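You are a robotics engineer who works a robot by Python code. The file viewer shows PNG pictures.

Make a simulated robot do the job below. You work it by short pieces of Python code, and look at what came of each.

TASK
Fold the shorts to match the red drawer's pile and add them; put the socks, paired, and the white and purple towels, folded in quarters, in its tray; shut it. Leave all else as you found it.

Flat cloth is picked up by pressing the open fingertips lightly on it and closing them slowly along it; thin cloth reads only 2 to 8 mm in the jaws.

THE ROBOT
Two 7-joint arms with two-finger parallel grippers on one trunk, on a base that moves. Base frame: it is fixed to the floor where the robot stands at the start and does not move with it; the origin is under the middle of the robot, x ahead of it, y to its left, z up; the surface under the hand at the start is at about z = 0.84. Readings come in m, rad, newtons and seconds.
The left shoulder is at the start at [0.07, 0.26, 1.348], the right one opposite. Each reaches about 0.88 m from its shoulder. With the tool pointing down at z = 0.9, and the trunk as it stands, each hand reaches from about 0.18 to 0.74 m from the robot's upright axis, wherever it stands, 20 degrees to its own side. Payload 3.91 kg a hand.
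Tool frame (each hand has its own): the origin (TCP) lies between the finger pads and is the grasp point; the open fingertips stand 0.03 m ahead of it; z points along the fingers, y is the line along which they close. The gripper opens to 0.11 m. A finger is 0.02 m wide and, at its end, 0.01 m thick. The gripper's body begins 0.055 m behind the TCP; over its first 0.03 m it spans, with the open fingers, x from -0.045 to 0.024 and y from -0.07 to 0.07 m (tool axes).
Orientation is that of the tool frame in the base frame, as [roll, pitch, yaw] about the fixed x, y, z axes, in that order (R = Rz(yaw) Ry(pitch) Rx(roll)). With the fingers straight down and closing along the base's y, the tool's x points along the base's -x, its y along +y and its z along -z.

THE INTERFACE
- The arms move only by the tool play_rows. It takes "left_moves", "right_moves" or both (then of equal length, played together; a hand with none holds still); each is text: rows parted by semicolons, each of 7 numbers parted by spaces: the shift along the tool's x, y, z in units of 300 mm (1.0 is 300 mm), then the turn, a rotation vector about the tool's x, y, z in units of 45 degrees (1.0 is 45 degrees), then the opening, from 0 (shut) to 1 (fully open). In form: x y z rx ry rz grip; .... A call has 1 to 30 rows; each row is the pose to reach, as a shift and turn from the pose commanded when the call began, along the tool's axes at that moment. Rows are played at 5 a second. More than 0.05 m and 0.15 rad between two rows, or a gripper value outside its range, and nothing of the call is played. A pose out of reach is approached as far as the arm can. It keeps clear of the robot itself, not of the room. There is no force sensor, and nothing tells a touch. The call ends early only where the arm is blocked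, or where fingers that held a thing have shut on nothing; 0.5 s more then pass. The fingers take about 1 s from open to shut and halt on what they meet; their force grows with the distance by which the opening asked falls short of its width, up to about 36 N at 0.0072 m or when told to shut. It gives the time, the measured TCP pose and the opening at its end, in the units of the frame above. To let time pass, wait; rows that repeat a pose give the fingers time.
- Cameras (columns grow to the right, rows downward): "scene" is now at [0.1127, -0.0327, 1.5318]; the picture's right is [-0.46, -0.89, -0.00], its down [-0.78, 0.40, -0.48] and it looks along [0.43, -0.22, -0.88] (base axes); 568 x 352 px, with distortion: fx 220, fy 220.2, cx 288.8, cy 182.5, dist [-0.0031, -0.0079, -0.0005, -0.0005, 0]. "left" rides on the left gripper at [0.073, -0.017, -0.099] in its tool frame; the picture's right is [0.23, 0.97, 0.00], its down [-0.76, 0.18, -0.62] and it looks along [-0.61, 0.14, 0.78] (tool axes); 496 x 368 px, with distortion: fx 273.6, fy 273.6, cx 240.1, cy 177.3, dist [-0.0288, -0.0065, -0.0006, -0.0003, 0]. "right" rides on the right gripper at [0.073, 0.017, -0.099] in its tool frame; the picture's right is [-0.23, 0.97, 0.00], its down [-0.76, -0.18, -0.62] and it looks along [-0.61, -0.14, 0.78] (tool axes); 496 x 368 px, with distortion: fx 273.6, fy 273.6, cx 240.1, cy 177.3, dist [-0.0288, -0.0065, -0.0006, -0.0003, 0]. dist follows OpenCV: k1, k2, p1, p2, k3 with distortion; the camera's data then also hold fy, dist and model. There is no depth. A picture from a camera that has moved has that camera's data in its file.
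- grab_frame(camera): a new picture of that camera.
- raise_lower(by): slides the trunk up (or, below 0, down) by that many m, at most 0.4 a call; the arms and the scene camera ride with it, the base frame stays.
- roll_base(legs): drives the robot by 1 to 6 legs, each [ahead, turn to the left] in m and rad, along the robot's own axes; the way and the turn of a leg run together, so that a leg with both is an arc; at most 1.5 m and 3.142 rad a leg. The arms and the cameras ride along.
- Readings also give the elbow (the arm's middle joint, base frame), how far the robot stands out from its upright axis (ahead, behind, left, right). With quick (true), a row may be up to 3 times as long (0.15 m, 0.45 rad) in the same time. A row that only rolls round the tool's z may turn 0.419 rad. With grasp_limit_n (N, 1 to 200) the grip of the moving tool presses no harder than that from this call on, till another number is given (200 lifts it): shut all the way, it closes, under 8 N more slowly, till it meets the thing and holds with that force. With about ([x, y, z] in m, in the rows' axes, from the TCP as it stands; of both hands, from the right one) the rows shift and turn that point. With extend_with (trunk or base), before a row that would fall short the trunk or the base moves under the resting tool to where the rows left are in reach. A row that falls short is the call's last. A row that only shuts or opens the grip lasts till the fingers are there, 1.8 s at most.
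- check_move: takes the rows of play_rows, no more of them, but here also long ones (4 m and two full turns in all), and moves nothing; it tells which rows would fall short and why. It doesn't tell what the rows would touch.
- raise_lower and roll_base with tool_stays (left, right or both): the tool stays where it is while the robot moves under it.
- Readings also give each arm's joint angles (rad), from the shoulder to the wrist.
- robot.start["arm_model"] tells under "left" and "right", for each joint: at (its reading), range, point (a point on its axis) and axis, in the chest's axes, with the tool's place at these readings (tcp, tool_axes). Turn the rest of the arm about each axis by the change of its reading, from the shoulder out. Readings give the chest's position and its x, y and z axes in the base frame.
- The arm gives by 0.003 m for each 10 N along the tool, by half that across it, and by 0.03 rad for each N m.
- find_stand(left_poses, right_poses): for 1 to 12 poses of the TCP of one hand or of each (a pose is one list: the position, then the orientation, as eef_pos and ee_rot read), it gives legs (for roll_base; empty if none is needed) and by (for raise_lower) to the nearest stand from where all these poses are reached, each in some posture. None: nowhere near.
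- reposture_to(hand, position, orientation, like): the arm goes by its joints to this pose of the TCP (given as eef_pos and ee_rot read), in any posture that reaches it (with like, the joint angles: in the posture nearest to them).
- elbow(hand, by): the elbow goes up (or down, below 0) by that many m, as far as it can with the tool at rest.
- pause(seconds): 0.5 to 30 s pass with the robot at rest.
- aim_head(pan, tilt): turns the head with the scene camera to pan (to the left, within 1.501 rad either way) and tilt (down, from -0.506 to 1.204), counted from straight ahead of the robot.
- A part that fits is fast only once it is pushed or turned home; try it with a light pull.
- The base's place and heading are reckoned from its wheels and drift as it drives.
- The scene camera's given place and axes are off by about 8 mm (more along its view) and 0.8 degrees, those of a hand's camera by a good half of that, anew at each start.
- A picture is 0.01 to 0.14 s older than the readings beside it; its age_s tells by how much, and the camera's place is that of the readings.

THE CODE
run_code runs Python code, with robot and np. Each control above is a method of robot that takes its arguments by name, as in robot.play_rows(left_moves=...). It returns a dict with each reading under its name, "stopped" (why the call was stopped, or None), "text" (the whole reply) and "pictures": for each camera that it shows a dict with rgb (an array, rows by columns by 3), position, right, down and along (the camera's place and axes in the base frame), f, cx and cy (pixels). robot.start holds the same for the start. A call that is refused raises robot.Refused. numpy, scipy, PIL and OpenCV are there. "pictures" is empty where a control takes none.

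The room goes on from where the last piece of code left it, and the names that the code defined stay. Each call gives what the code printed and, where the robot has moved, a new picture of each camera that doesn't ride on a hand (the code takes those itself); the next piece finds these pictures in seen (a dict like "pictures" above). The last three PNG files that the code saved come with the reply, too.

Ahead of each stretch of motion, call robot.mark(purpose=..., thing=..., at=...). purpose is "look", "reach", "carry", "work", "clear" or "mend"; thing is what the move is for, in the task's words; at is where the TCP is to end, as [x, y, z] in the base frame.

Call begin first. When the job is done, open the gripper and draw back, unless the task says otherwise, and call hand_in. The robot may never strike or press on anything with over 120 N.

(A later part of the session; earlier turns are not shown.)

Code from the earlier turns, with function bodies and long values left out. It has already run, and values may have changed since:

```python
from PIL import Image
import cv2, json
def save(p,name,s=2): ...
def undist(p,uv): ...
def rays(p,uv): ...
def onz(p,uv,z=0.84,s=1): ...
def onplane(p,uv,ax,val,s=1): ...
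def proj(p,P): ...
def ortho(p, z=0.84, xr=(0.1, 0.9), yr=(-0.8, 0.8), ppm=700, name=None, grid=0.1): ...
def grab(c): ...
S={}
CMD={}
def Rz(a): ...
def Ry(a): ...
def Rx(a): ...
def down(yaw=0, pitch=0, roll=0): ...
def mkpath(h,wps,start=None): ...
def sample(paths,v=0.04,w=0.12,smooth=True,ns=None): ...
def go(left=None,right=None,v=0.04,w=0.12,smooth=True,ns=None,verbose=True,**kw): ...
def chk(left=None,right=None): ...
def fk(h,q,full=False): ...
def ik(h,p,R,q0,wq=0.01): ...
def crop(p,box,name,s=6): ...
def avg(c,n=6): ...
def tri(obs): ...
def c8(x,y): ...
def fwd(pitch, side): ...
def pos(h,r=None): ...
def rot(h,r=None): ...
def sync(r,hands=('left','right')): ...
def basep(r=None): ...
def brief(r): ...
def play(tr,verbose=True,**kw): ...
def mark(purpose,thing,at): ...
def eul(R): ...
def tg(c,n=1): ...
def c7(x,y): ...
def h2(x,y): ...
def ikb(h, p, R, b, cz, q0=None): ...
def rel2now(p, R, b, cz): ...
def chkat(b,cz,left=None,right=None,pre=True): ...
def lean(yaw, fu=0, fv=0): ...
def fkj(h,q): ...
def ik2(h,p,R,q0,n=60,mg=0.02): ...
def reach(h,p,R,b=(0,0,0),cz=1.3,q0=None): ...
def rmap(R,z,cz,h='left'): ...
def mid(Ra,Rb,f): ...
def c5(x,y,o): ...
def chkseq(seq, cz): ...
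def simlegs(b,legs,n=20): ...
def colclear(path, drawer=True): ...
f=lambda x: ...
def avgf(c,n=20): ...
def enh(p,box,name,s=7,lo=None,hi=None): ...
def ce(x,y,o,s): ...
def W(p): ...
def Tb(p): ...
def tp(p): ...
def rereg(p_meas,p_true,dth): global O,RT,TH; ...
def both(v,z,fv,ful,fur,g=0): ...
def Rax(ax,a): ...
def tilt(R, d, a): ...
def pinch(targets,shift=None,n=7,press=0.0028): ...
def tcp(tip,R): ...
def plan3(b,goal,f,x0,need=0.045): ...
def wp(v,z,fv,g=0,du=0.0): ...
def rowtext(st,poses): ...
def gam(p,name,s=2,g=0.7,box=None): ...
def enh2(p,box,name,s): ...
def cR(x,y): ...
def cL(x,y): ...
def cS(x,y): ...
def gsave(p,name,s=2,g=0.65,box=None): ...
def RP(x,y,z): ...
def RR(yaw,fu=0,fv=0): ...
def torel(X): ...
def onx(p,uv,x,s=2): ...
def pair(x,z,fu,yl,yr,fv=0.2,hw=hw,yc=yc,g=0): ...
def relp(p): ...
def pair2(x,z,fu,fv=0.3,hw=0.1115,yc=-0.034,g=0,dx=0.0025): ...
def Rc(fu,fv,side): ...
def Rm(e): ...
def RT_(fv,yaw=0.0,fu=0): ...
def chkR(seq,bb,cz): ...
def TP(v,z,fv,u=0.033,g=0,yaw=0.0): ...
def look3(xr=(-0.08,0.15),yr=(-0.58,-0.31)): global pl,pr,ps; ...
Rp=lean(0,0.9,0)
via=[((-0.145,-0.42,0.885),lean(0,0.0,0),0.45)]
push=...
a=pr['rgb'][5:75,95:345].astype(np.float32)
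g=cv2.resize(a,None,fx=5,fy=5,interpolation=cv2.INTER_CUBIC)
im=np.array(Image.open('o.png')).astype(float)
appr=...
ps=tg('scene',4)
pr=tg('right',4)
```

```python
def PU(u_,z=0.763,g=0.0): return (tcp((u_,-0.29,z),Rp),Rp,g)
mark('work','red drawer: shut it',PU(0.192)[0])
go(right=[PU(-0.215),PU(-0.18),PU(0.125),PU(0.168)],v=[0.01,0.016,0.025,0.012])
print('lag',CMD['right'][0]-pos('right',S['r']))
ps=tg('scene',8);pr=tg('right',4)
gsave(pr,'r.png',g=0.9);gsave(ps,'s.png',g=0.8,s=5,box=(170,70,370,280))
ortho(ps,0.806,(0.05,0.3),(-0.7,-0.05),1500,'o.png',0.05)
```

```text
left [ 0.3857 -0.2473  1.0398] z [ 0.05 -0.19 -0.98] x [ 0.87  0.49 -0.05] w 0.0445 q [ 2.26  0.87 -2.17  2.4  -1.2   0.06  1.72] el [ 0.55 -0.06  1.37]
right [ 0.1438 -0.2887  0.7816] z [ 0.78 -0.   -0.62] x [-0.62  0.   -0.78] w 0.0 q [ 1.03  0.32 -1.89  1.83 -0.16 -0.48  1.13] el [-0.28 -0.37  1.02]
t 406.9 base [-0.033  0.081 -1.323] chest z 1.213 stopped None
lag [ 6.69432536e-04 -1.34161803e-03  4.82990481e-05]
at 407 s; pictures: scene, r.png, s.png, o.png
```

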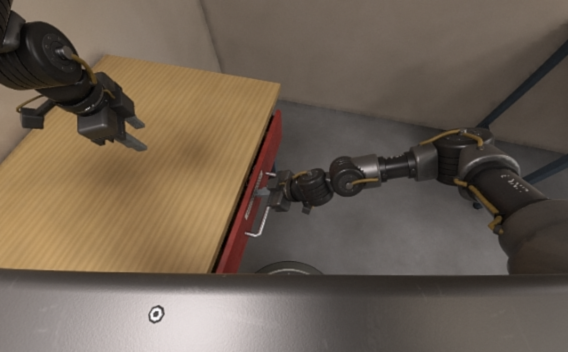

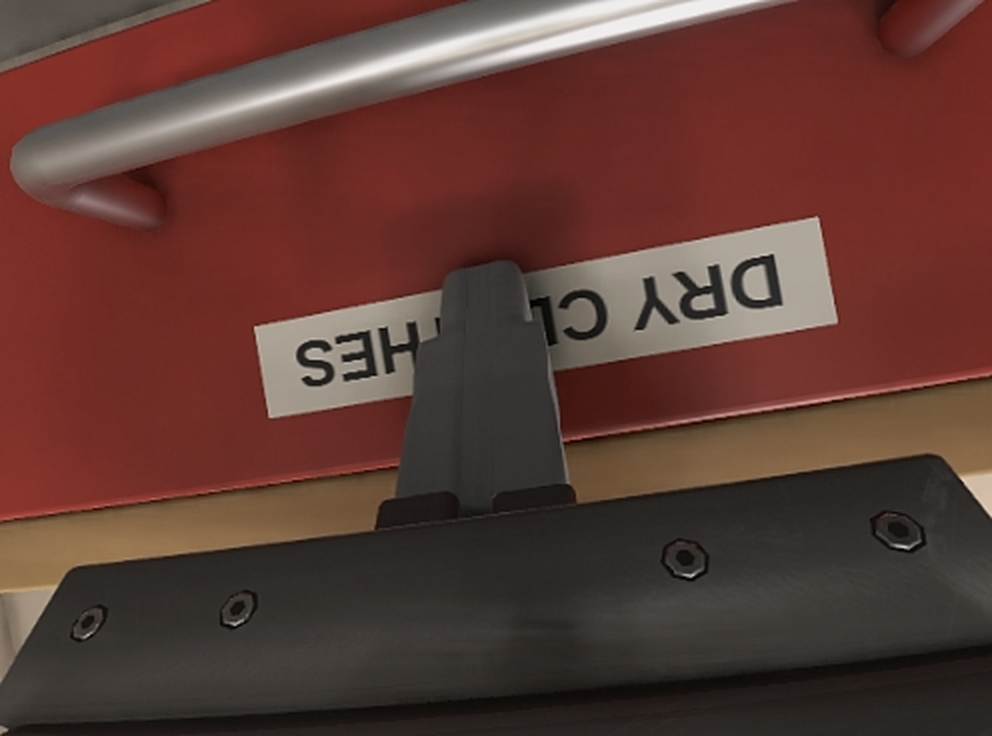

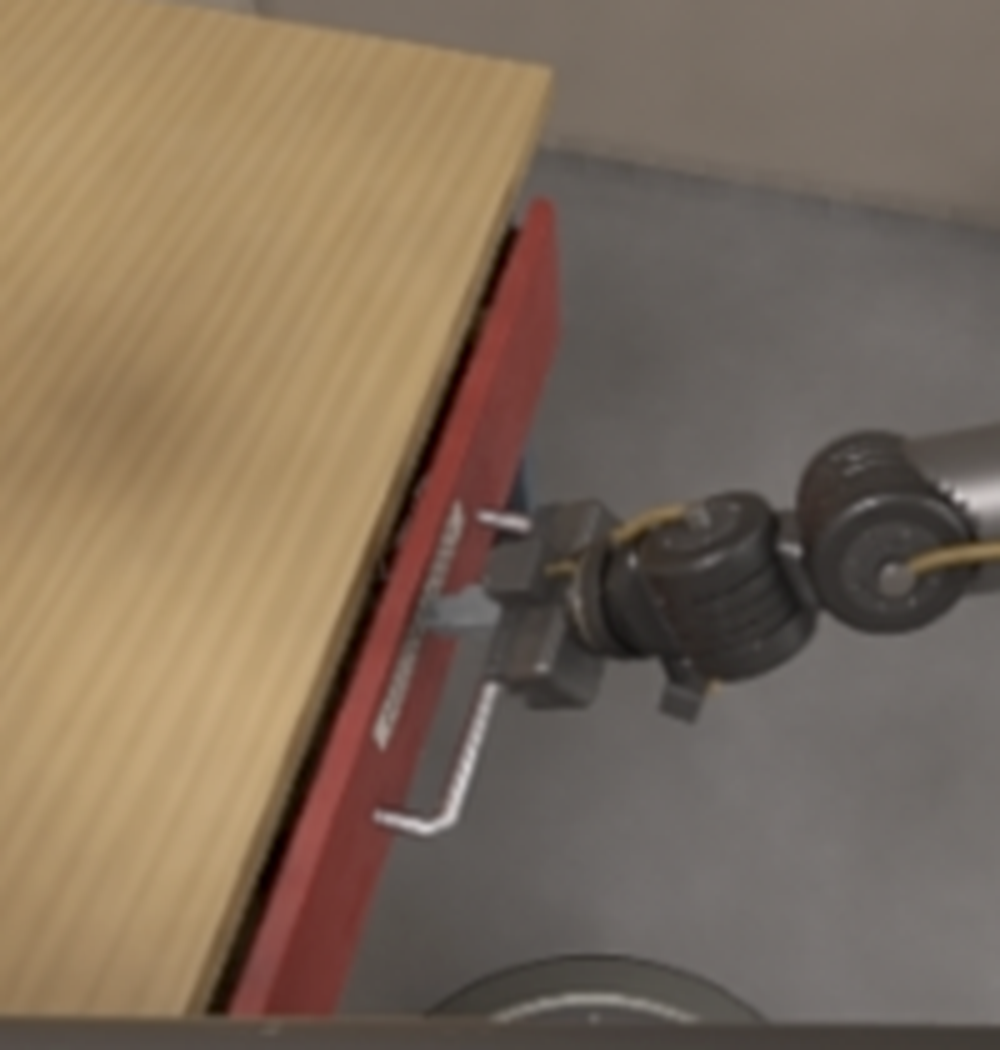

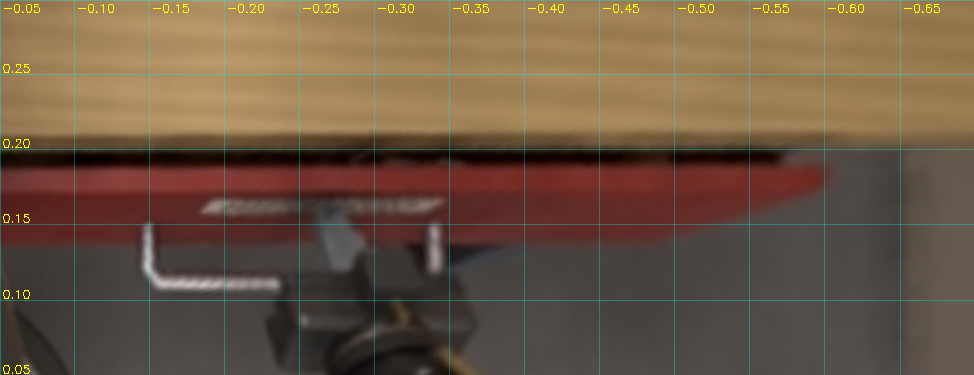

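```python
go(right=[PU(0.188),PU(0.198)],v=[0.007,0.004])
print('lag',CMD['right'][0]-pos('right',S['r']), 'tip',pos('right',S['r'])+0.03*rot('right',S['r'])[:,2])
ps=tg('scene',8);pr=tg('right',4)
gsave(pr,'r.png',g=0.9)
ortho(ps,0.806,(0.05,0.3),(-0.7,-0.05),1500,'o.png',0.05)
```

```text
left [ 0.3821 -0.2475  1.0412] z [ 0.06 -0.19 -0.98] x [ 0.87  0.49 -0.05] w 0.0445 q [ 2.26  0.87 -2.17  2.4  -1.2   0.06  1.72] el [ 0.55 -0.07  1.37]
right [ 0.1641 -0.2889  0.782 ] z [ 0.78 -0.   -0.63] x [-0.63  0.   -0.78] w 0.0 q [ 1.04  0.26 -1.88  1.78 -0.19 -0.48  1.18] el [-0.26 -0.38  1.02]
t 408.5 base [-0.033  0.081 -1.325] chest z 1.2129 stopped None
lag [ 0.01036922 -0.00105651 -0.0003517 ] tip [ 0.18740524 -0.28901127  0.76307108]
at 409 s; pictures: scene, r.png, o.png
```

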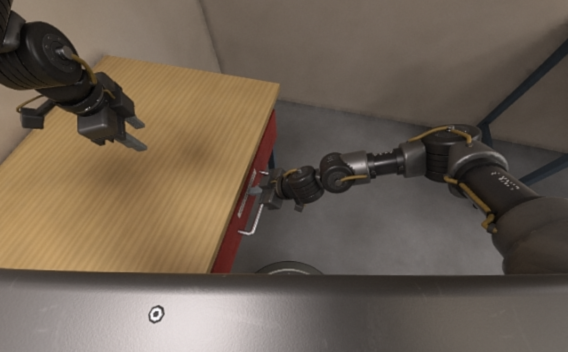

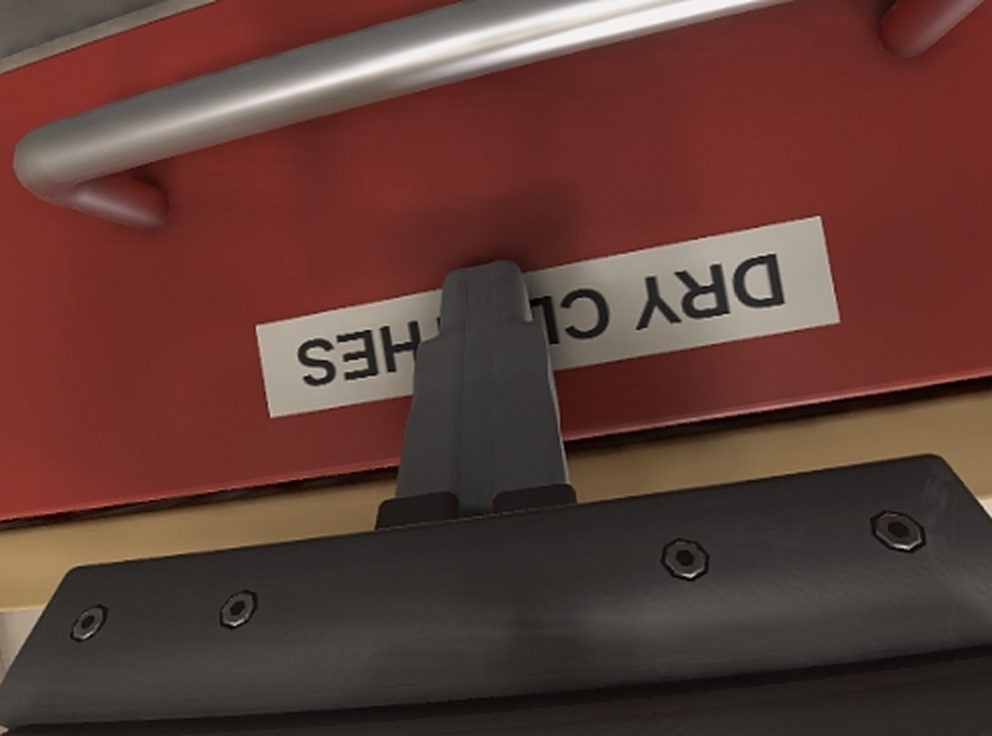

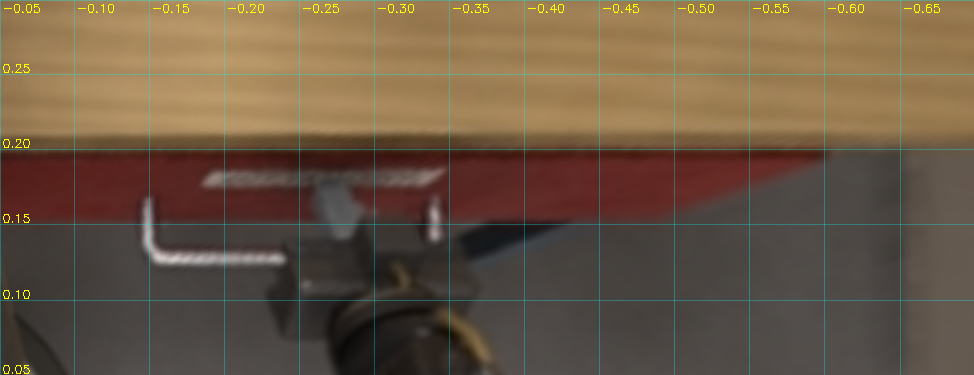

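```python
out=[(tcp((0.16,-0.29,0.772),Rp),Rp,0.1),((0.03,-0.30,0.85),lean(0,0.7,0),0.7),((-0.08,-0.31,0.94),lean(0,0.5,-0.1),1.0)]
r=chk(None,out)
if 'every row' in r['text']:
    mark('clear','red drawer',out[-1][0])
    go(right=out,v=[0.02,0.035,0.035])
    ps=tg('scene',8);pr=tg('right',6)
    gsave(pr,'r.png',g=0.9);gsave(ps,'s.png',g=0.8)
    ortho(ps,0.718,(0.05,0.3),(-0.7,-0.05),1500,'o.png',0.05)
```

```text
every row is in reach
left [ 0.385  -0.2478  1.0398] z [ 0.05 -0.19 -0.98] x [ 0.87  0.49 -0.05] w 0.0445 q [ 2.27  0.87 -2.17  2.4  -1.2   0.06  1.72] el [ 0.55 -0.06  1.37]
right [-0.0781 -0.309   0.9404] z [ 0.48 -0.09 -0.87] x [-0.88 -0.05 -0.48] w 0.11 q [ 2.03  0.46 -2.56  2.51 -0.27 -0.53  1.74] el [-0.34 -0.4   1.34]
t 412.6 base [-0.033  0.081 -1.323] chest z 1.2123 stopped None
at 413 s; pictures: scene, r.png, s.png, o.png
```

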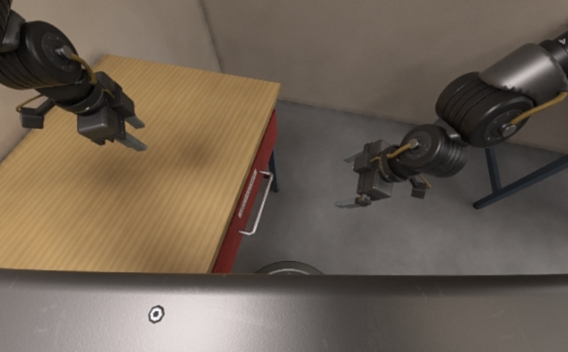

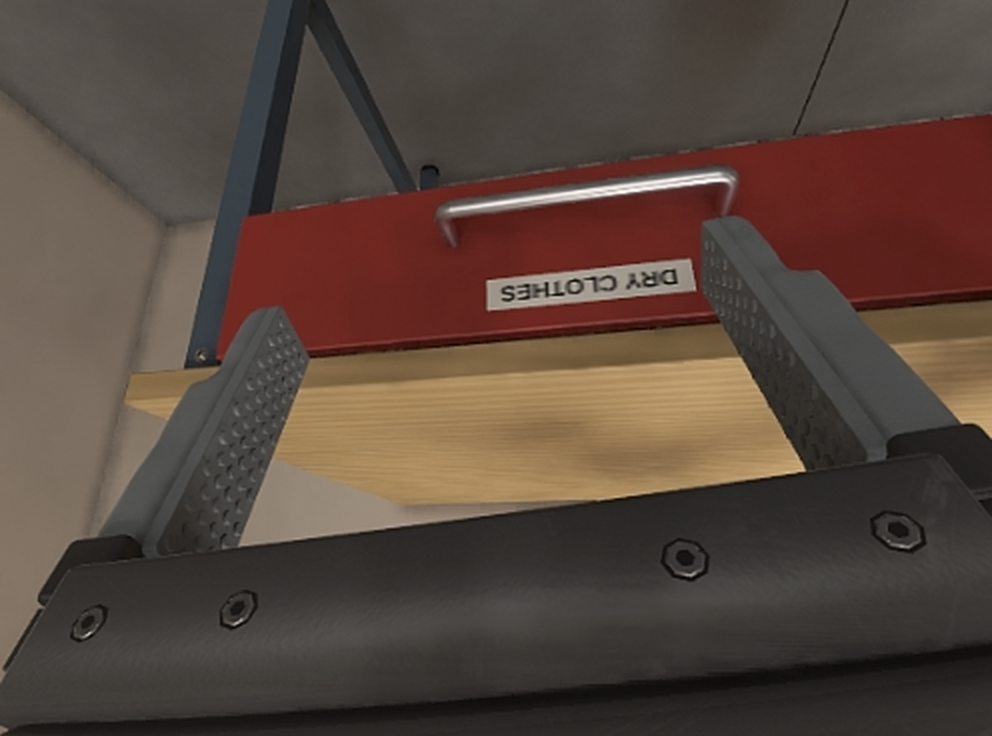

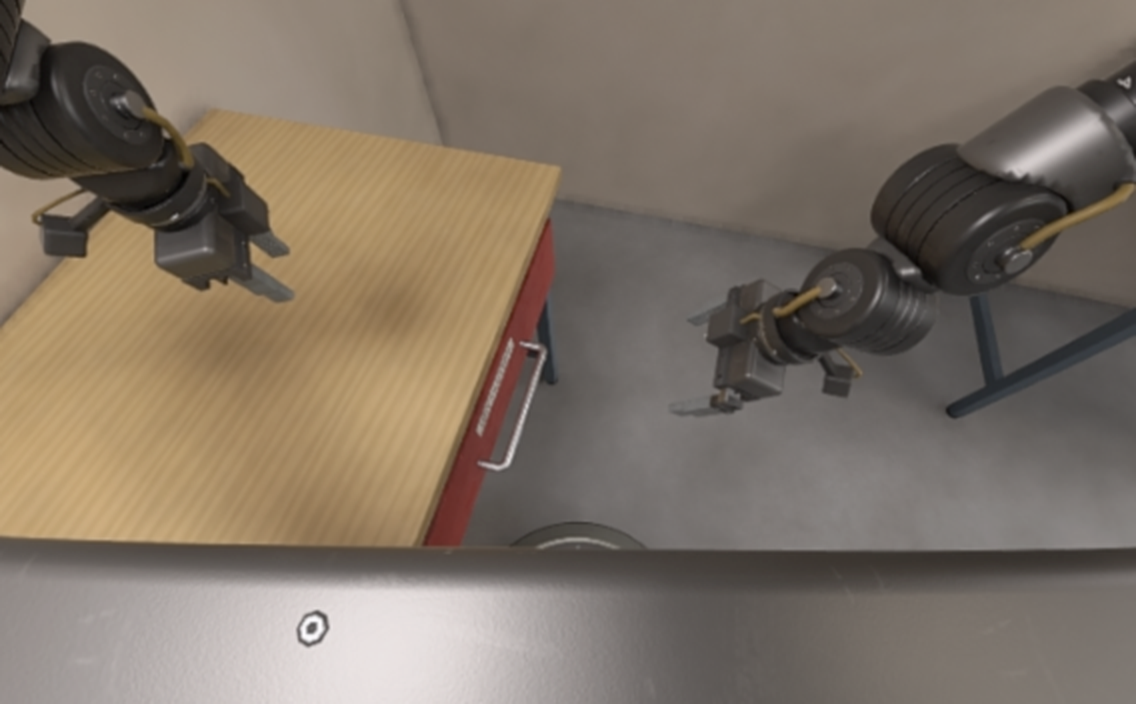

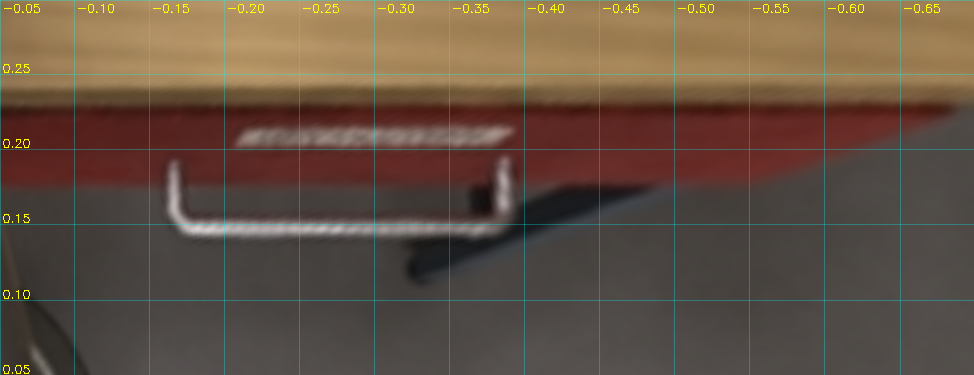

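Request:
hand_in()

```text
Handed in.
```

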